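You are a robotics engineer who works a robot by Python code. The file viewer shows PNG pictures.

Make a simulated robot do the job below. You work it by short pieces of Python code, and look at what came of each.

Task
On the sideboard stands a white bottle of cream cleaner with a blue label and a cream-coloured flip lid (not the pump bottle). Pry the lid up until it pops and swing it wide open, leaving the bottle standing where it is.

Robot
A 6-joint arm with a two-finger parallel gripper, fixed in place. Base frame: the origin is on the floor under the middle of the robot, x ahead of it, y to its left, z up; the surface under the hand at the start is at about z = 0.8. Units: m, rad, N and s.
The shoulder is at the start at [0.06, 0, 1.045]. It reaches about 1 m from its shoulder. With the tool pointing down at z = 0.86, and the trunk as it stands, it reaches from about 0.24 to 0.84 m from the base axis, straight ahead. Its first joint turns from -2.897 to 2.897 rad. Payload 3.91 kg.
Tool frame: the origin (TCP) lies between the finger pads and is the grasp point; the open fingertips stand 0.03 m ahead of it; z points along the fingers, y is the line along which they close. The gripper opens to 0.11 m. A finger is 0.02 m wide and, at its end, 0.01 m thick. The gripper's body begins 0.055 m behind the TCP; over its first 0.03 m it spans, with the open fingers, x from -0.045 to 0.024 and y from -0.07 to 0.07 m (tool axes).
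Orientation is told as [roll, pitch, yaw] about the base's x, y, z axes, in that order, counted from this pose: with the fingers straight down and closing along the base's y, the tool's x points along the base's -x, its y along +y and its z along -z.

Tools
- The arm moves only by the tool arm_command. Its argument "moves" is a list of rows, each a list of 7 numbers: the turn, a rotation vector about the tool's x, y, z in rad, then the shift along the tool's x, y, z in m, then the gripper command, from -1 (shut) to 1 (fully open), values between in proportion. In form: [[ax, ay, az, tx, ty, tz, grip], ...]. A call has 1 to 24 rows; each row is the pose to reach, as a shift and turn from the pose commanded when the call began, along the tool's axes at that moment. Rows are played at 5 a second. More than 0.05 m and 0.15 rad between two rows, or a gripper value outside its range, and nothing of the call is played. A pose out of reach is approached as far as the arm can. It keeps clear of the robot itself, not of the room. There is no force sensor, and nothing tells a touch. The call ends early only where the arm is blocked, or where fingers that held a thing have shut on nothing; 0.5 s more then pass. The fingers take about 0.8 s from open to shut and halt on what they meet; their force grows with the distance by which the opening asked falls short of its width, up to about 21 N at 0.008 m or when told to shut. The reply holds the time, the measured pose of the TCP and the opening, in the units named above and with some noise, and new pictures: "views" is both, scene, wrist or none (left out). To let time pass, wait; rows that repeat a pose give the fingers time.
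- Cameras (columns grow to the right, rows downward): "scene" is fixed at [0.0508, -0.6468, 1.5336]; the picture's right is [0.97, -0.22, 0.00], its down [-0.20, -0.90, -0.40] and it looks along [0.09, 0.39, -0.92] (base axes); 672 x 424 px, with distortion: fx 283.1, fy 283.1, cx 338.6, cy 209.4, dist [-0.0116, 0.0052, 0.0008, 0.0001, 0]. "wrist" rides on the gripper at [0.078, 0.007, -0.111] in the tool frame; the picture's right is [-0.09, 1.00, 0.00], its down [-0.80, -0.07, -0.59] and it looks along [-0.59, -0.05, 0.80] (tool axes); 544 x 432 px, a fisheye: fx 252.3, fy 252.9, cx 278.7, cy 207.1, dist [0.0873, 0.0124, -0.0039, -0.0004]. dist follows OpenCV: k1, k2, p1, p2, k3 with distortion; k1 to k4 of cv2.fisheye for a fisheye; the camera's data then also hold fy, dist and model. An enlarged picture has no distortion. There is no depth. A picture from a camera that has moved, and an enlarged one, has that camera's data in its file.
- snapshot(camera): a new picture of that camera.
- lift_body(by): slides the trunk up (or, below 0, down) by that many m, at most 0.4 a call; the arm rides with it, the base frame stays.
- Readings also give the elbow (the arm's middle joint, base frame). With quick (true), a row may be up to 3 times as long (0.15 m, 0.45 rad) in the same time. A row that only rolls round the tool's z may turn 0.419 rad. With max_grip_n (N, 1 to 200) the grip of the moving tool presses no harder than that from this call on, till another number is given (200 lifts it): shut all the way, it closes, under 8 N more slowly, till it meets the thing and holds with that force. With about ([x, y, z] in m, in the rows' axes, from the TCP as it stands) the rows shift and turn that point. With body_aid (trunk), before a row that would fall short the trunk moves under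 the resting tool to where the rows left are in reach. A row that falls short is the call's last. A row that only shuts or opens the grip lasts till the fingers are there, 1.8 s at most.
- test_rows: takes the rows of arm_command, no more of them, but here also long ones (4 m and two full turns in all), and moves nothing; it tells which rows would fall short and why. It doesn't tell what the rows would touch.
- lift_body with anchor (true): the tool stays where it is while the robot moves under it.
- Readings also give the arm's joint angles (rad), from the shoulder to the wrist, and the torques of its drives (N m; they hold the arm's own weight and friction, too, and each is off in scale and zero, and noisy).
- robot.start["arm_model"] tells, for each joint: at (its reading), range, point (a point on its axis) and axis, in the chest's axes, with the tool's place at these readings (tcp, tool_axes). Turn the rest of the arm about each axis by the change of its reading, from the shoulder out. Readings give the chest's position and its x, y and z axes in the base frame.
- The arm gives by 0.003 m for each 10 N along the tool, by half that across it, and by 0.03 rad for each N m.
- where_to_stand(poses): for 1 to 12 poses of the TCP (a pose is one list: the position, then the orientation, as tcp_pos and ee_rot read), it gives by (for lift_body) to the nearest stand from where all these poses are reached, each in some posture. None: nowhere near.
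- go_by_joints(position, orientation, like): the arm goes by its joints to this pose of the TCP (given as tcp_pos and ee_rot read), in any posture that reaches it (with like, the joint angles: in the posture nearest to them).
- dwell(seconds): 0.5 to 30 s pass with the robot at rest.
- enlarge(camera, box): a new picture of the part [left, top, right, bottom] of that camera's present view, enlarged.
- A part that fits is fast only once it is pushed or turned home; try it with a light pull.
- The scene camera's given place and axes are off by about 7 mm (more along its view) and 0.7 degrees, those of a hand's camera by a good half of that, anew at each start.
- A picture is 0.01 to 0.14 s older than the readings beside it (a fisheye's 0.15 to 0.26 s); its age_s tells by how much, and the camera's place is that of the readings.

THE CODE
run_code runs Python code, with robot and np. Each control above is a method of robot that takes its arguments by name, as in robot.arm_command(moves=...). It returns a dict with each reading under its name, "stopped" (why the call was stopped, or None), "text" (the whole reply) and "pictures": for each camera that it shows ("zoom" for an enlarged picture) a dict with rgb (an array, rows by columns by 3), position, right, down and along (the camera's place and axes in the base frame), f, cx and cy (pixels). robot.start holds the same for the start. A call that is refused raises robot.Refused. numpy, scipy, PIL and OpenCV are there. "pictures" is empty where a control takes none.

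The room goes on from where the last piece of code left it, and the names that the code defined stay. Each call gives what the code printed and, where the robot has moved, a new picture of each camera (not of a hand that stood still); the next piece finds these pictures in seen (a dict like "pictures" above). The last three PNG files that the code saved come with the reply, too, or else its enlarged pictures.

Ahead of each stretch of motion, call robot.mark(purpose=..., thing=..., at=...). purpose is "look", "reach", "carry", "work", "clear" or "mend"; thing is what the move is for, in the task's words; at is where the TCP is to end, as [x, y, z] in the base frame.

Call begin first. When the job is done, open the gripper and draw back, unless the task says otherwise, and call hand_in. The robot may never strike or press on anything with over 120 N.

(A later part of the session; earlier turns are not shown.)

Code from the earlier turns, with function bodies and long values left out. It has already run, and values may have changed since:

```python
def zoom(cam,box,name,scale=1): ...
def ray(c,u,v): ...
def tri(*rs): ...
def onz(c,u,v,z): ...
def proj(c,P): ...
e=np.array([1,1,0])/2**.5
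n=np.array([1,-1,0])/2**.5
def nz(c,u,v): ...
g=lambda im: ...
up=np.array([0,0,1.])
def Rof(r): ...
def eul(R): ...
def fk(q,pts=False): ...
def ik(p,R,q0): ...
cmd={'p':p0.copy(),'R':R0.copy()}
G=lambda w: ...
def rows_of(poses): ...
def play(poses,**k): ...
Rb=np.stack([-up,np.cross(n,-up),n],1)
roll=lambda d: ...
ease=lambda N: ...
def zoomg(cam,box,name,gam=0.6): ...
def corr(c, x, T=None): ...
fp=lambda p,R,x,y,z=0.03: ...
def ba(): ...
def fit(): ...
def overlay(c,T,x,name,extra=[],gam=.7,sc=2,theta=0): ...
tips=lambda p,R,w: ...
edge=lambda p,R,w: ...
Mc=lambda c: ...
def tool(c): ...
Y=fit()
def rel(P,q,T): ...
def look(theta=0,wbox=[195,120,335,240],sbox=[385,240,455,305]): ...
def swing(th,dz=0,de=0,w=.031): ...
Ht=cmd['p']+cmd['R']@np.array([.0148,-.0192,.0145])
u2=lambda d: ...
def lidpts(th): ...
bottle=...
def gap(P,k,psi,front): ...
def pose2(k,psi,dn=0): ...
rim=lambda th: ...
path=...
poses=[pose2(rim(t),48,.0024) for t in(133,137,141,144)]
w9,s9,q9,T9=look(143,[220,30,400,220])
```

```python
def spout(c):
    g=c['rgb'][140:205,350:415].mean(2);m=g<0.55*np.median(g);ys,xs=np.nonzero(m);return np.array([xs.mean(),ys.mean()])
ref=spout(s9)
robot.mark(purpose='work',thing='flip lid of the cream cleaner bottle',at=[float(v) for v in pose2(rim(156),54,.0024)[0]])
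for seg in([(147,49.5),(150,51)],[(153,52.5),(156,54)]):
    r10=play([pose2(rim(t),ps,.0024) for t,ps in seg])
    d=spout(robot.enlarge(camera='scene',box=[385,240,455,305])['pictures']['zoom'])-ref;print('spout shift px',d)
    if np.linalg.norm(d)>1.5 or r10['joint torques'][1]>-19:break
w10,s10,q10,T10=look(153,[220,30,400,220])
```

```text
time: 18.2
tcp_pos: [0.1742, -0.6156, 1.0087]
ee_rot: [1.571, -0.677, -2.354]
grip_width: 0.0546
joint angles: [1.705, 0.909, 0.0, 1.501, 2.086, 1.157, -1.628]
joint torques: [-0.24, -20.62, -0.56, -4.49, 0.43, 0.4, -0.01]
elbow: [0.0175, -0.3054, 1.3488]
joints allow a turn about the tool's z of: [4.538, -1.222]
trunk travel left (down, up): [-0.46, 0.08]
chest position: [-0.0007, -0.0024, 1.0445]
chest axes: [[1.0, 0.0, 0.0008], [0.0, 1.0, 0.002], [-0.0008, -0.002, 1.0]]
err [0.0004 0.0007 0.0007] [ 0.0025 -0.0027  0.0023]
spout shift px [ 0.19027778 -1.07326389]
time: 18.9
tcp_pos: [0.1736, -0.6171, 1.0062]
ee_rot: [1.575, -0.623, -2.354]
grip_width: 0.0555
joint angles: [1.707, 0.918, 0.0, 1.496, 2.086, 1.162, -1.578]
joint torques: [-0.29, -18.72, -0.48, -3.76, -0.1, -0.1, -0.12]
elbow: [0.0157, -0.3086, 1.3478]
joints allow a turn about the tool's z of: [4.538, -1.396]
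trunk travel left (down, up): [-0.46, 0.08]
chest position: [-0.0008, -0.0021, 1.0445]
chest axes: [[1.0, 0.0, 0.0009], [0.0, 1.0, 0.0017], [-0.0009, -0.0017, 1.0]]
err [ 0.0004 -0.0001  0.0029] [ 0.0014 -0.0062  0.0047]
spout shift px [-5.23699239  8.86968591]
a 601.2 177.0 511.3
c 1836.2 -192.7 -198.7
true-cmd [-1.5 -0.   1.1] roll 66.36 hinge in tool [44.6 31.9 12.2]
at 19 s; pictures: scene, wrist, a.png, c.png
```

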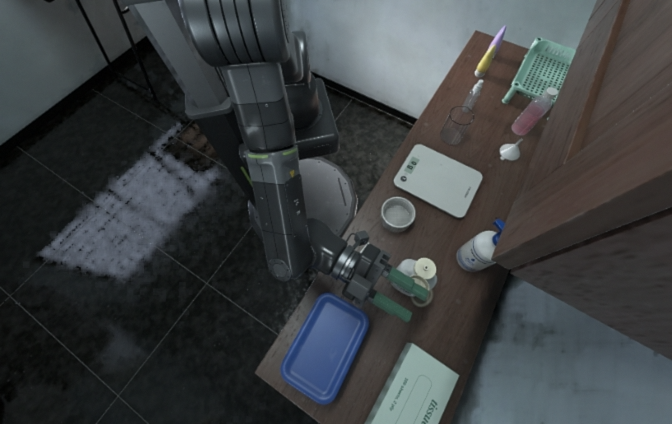

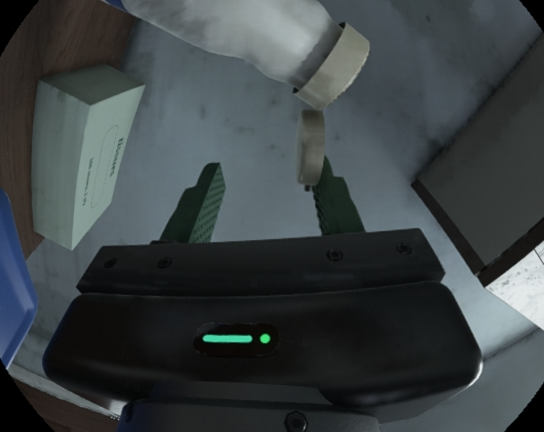

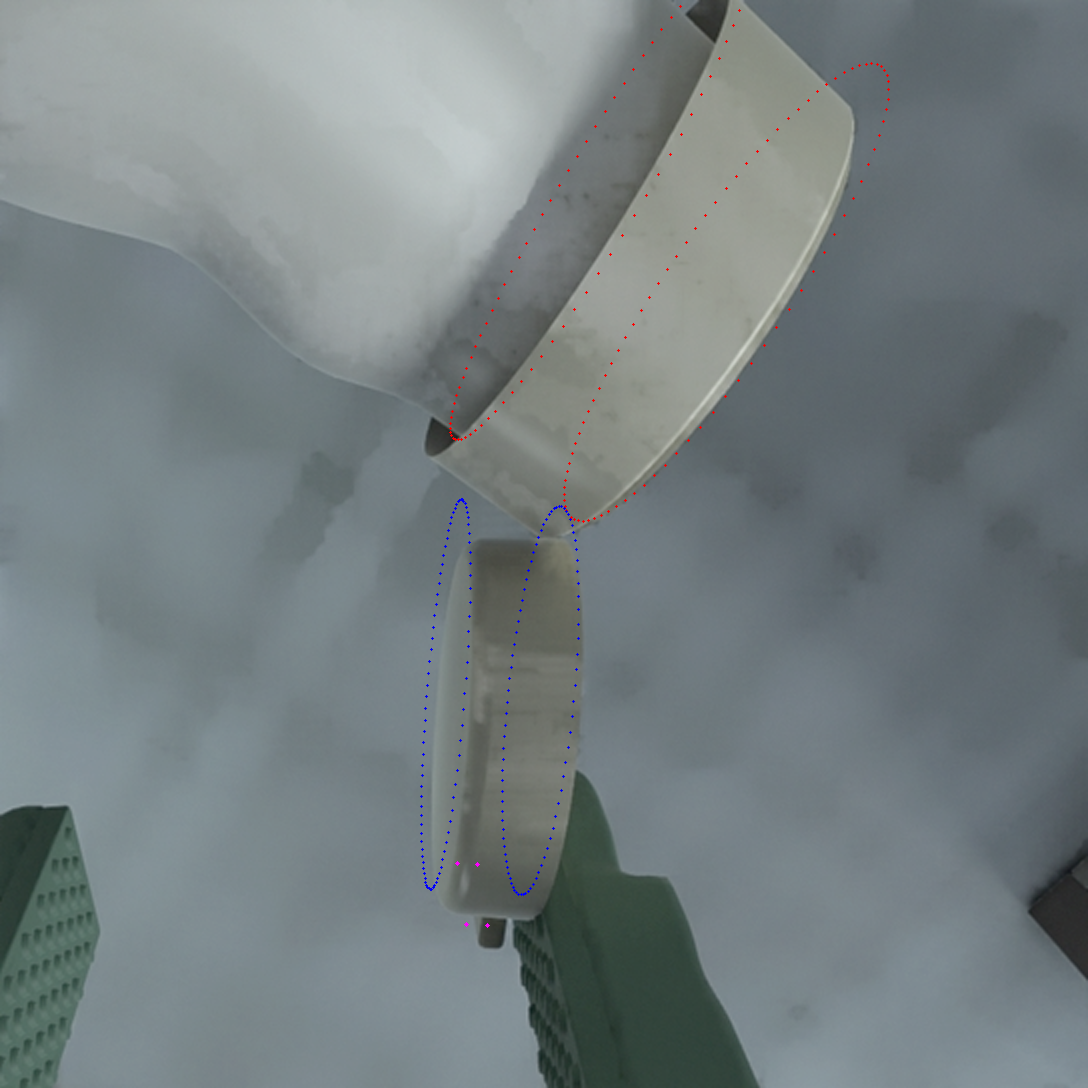

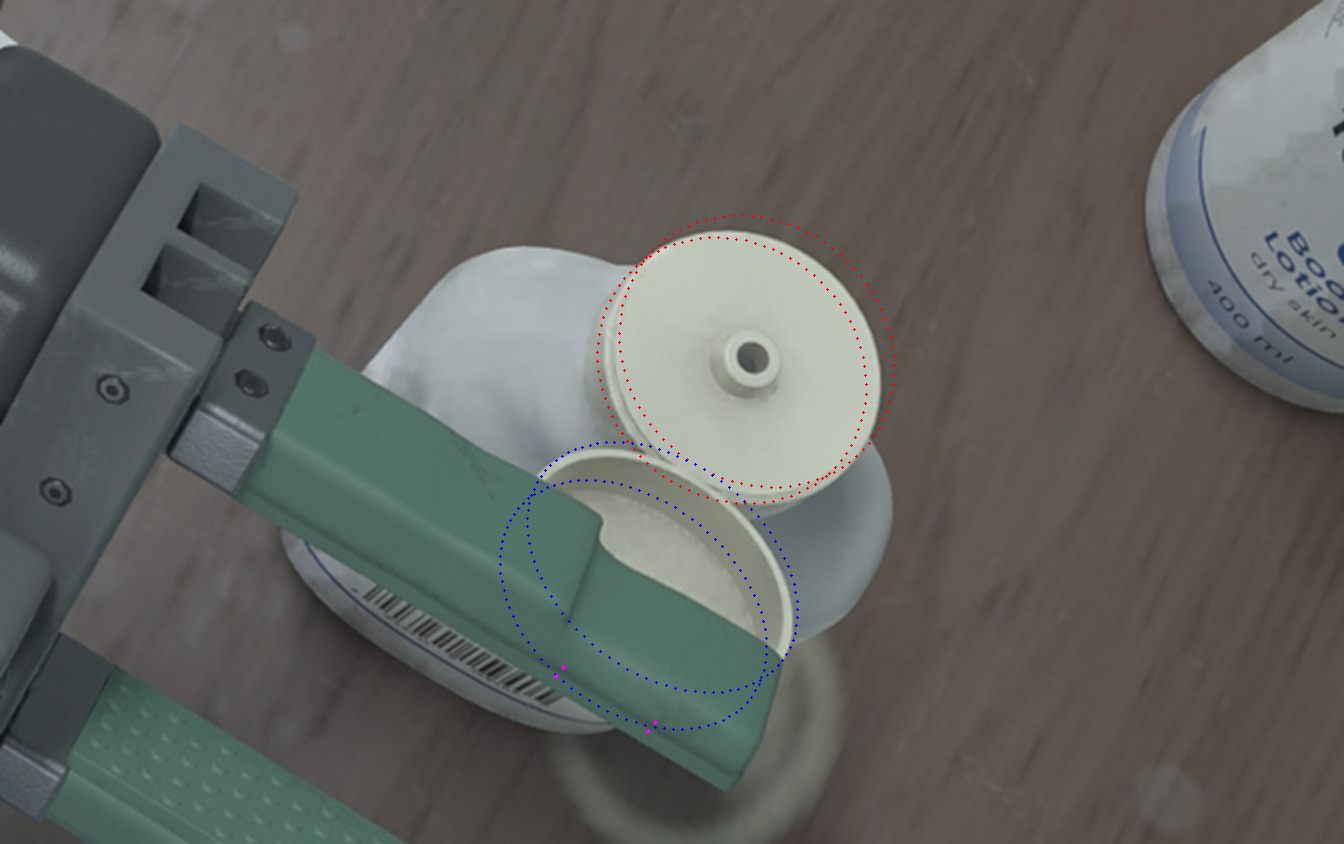

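```python
pa=cmd['p'].copy();Rn=cmd['R'].copy();dv=e*np.cos(np.radians(48))+up*np.sin(np.radians(48))
steps=[(.002,0,0,.054),(.005,0,0,.054),(.010,0,0,.054),(.015,.004,.001,.06),(.018,.018,.004,.072),(.019,.04,.010,.086),(.019,.065,.022,.10),(.019,.085,.036,.11),(.019,.095,.045,.11)]
poses=[(pa+dv*a-n*b+up*c,Rn,w) for a,b,c,w in steps]
t=robot.test_rows(moves=[[float(x) for x in w] for w in rows_of(poses)]);print(t['text'])
assert 'every row is in reach' in t['text']
robot.mark(purpose='clear',thing='flip lid of the cream cleaner bottle',at=[float(v) for v in poses[-1][0]])
r11=play(poses)
s11=zoomg('scene',[385,240,455,305],'c');print('spout shift px',spout(s11)-ref);overlay(s11,None,Y,'c',theta=149)
```

```text
every row is in reach
time: 21.1
tcp_pos: [0.1148, -0.5412, 1.0642]
ee_rot: [1.571, -0.626, -2.355]
grip_width: 0.1099
joint angles: [1.854, 0.709, 0.0, 1.691, 1.957, 1.241, -1.52]
joint torques: [0.57, -18.44, -0.53, -5.07, 0.65, 0.89, 0.05]
elbow: [-0.0041, -0.2293, 1.4038]
joints allow a turn about the tool's z of: [4.538, -1.396]
trunk travel left (down, up): [-0.46, 0.08]
chest position: [-0.0008, -0.0019, 1.0444]
chest axes: [[1.0, 0.0, 0.0009], [0.0, 1.0, 0.0016], [-0.0009, -0.0016, 1.0]]
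err [-0.0002 -0.0003  0.0017] [ 0.0015 -0.0018  0.0013]
c 1836.2 -192.7 -198.7
spout shift px [ 0.23103933 -1.2849368 ]
at 21 s; pictures: scene, wrist, c.png
```

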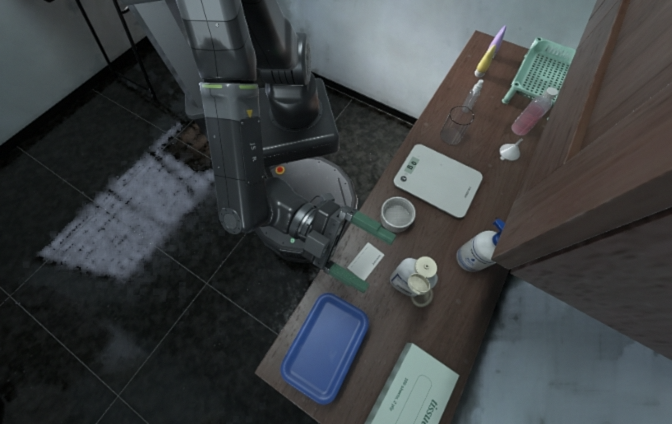

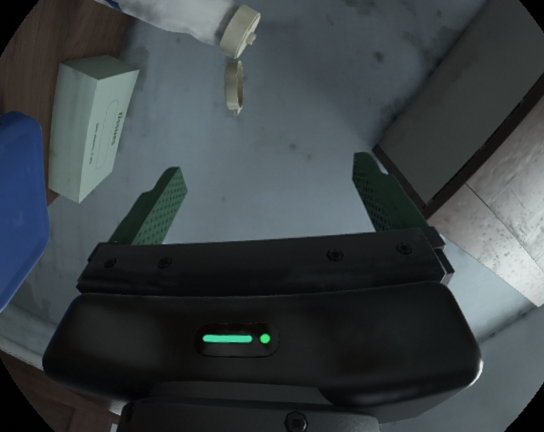

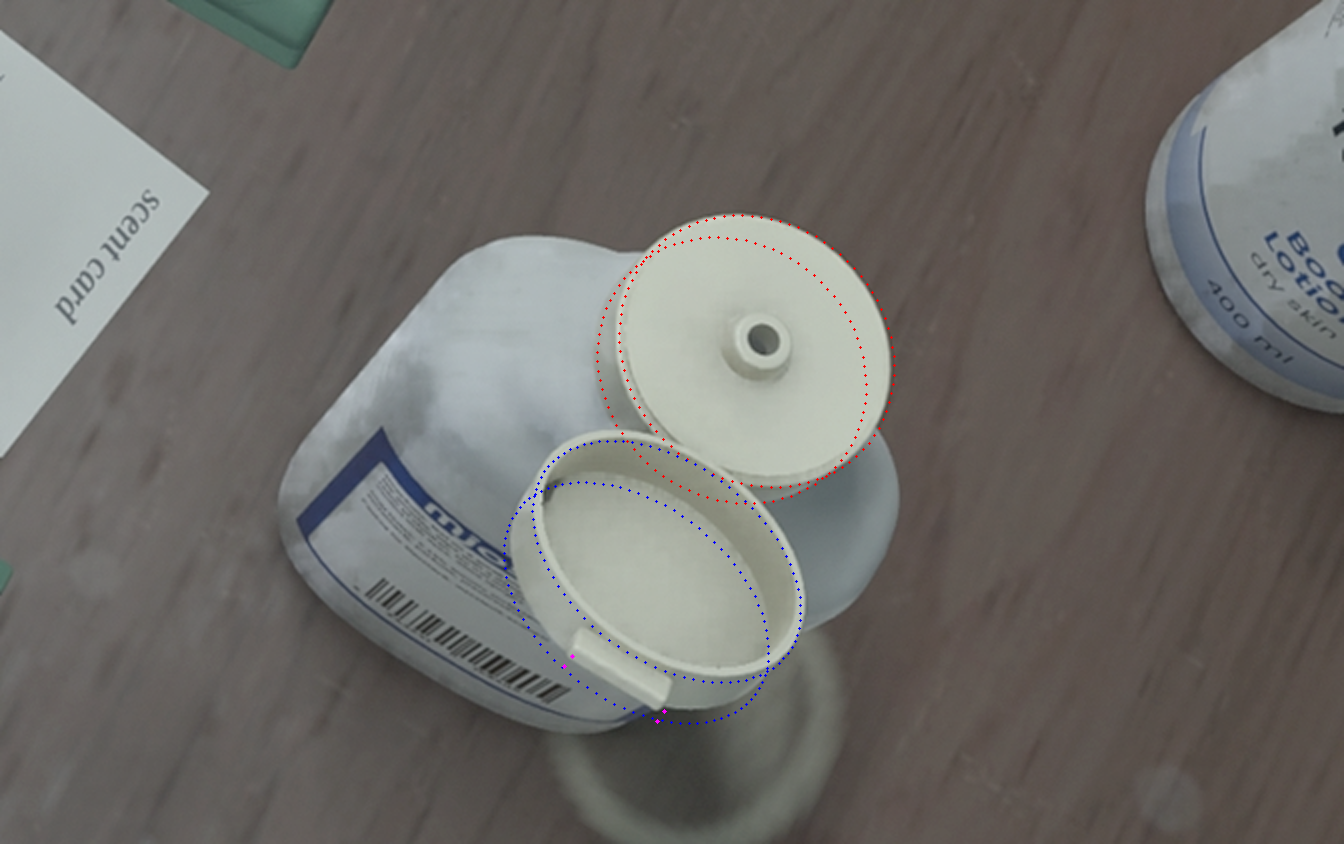

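Request:
hand_in()

```text
Handed in.
```

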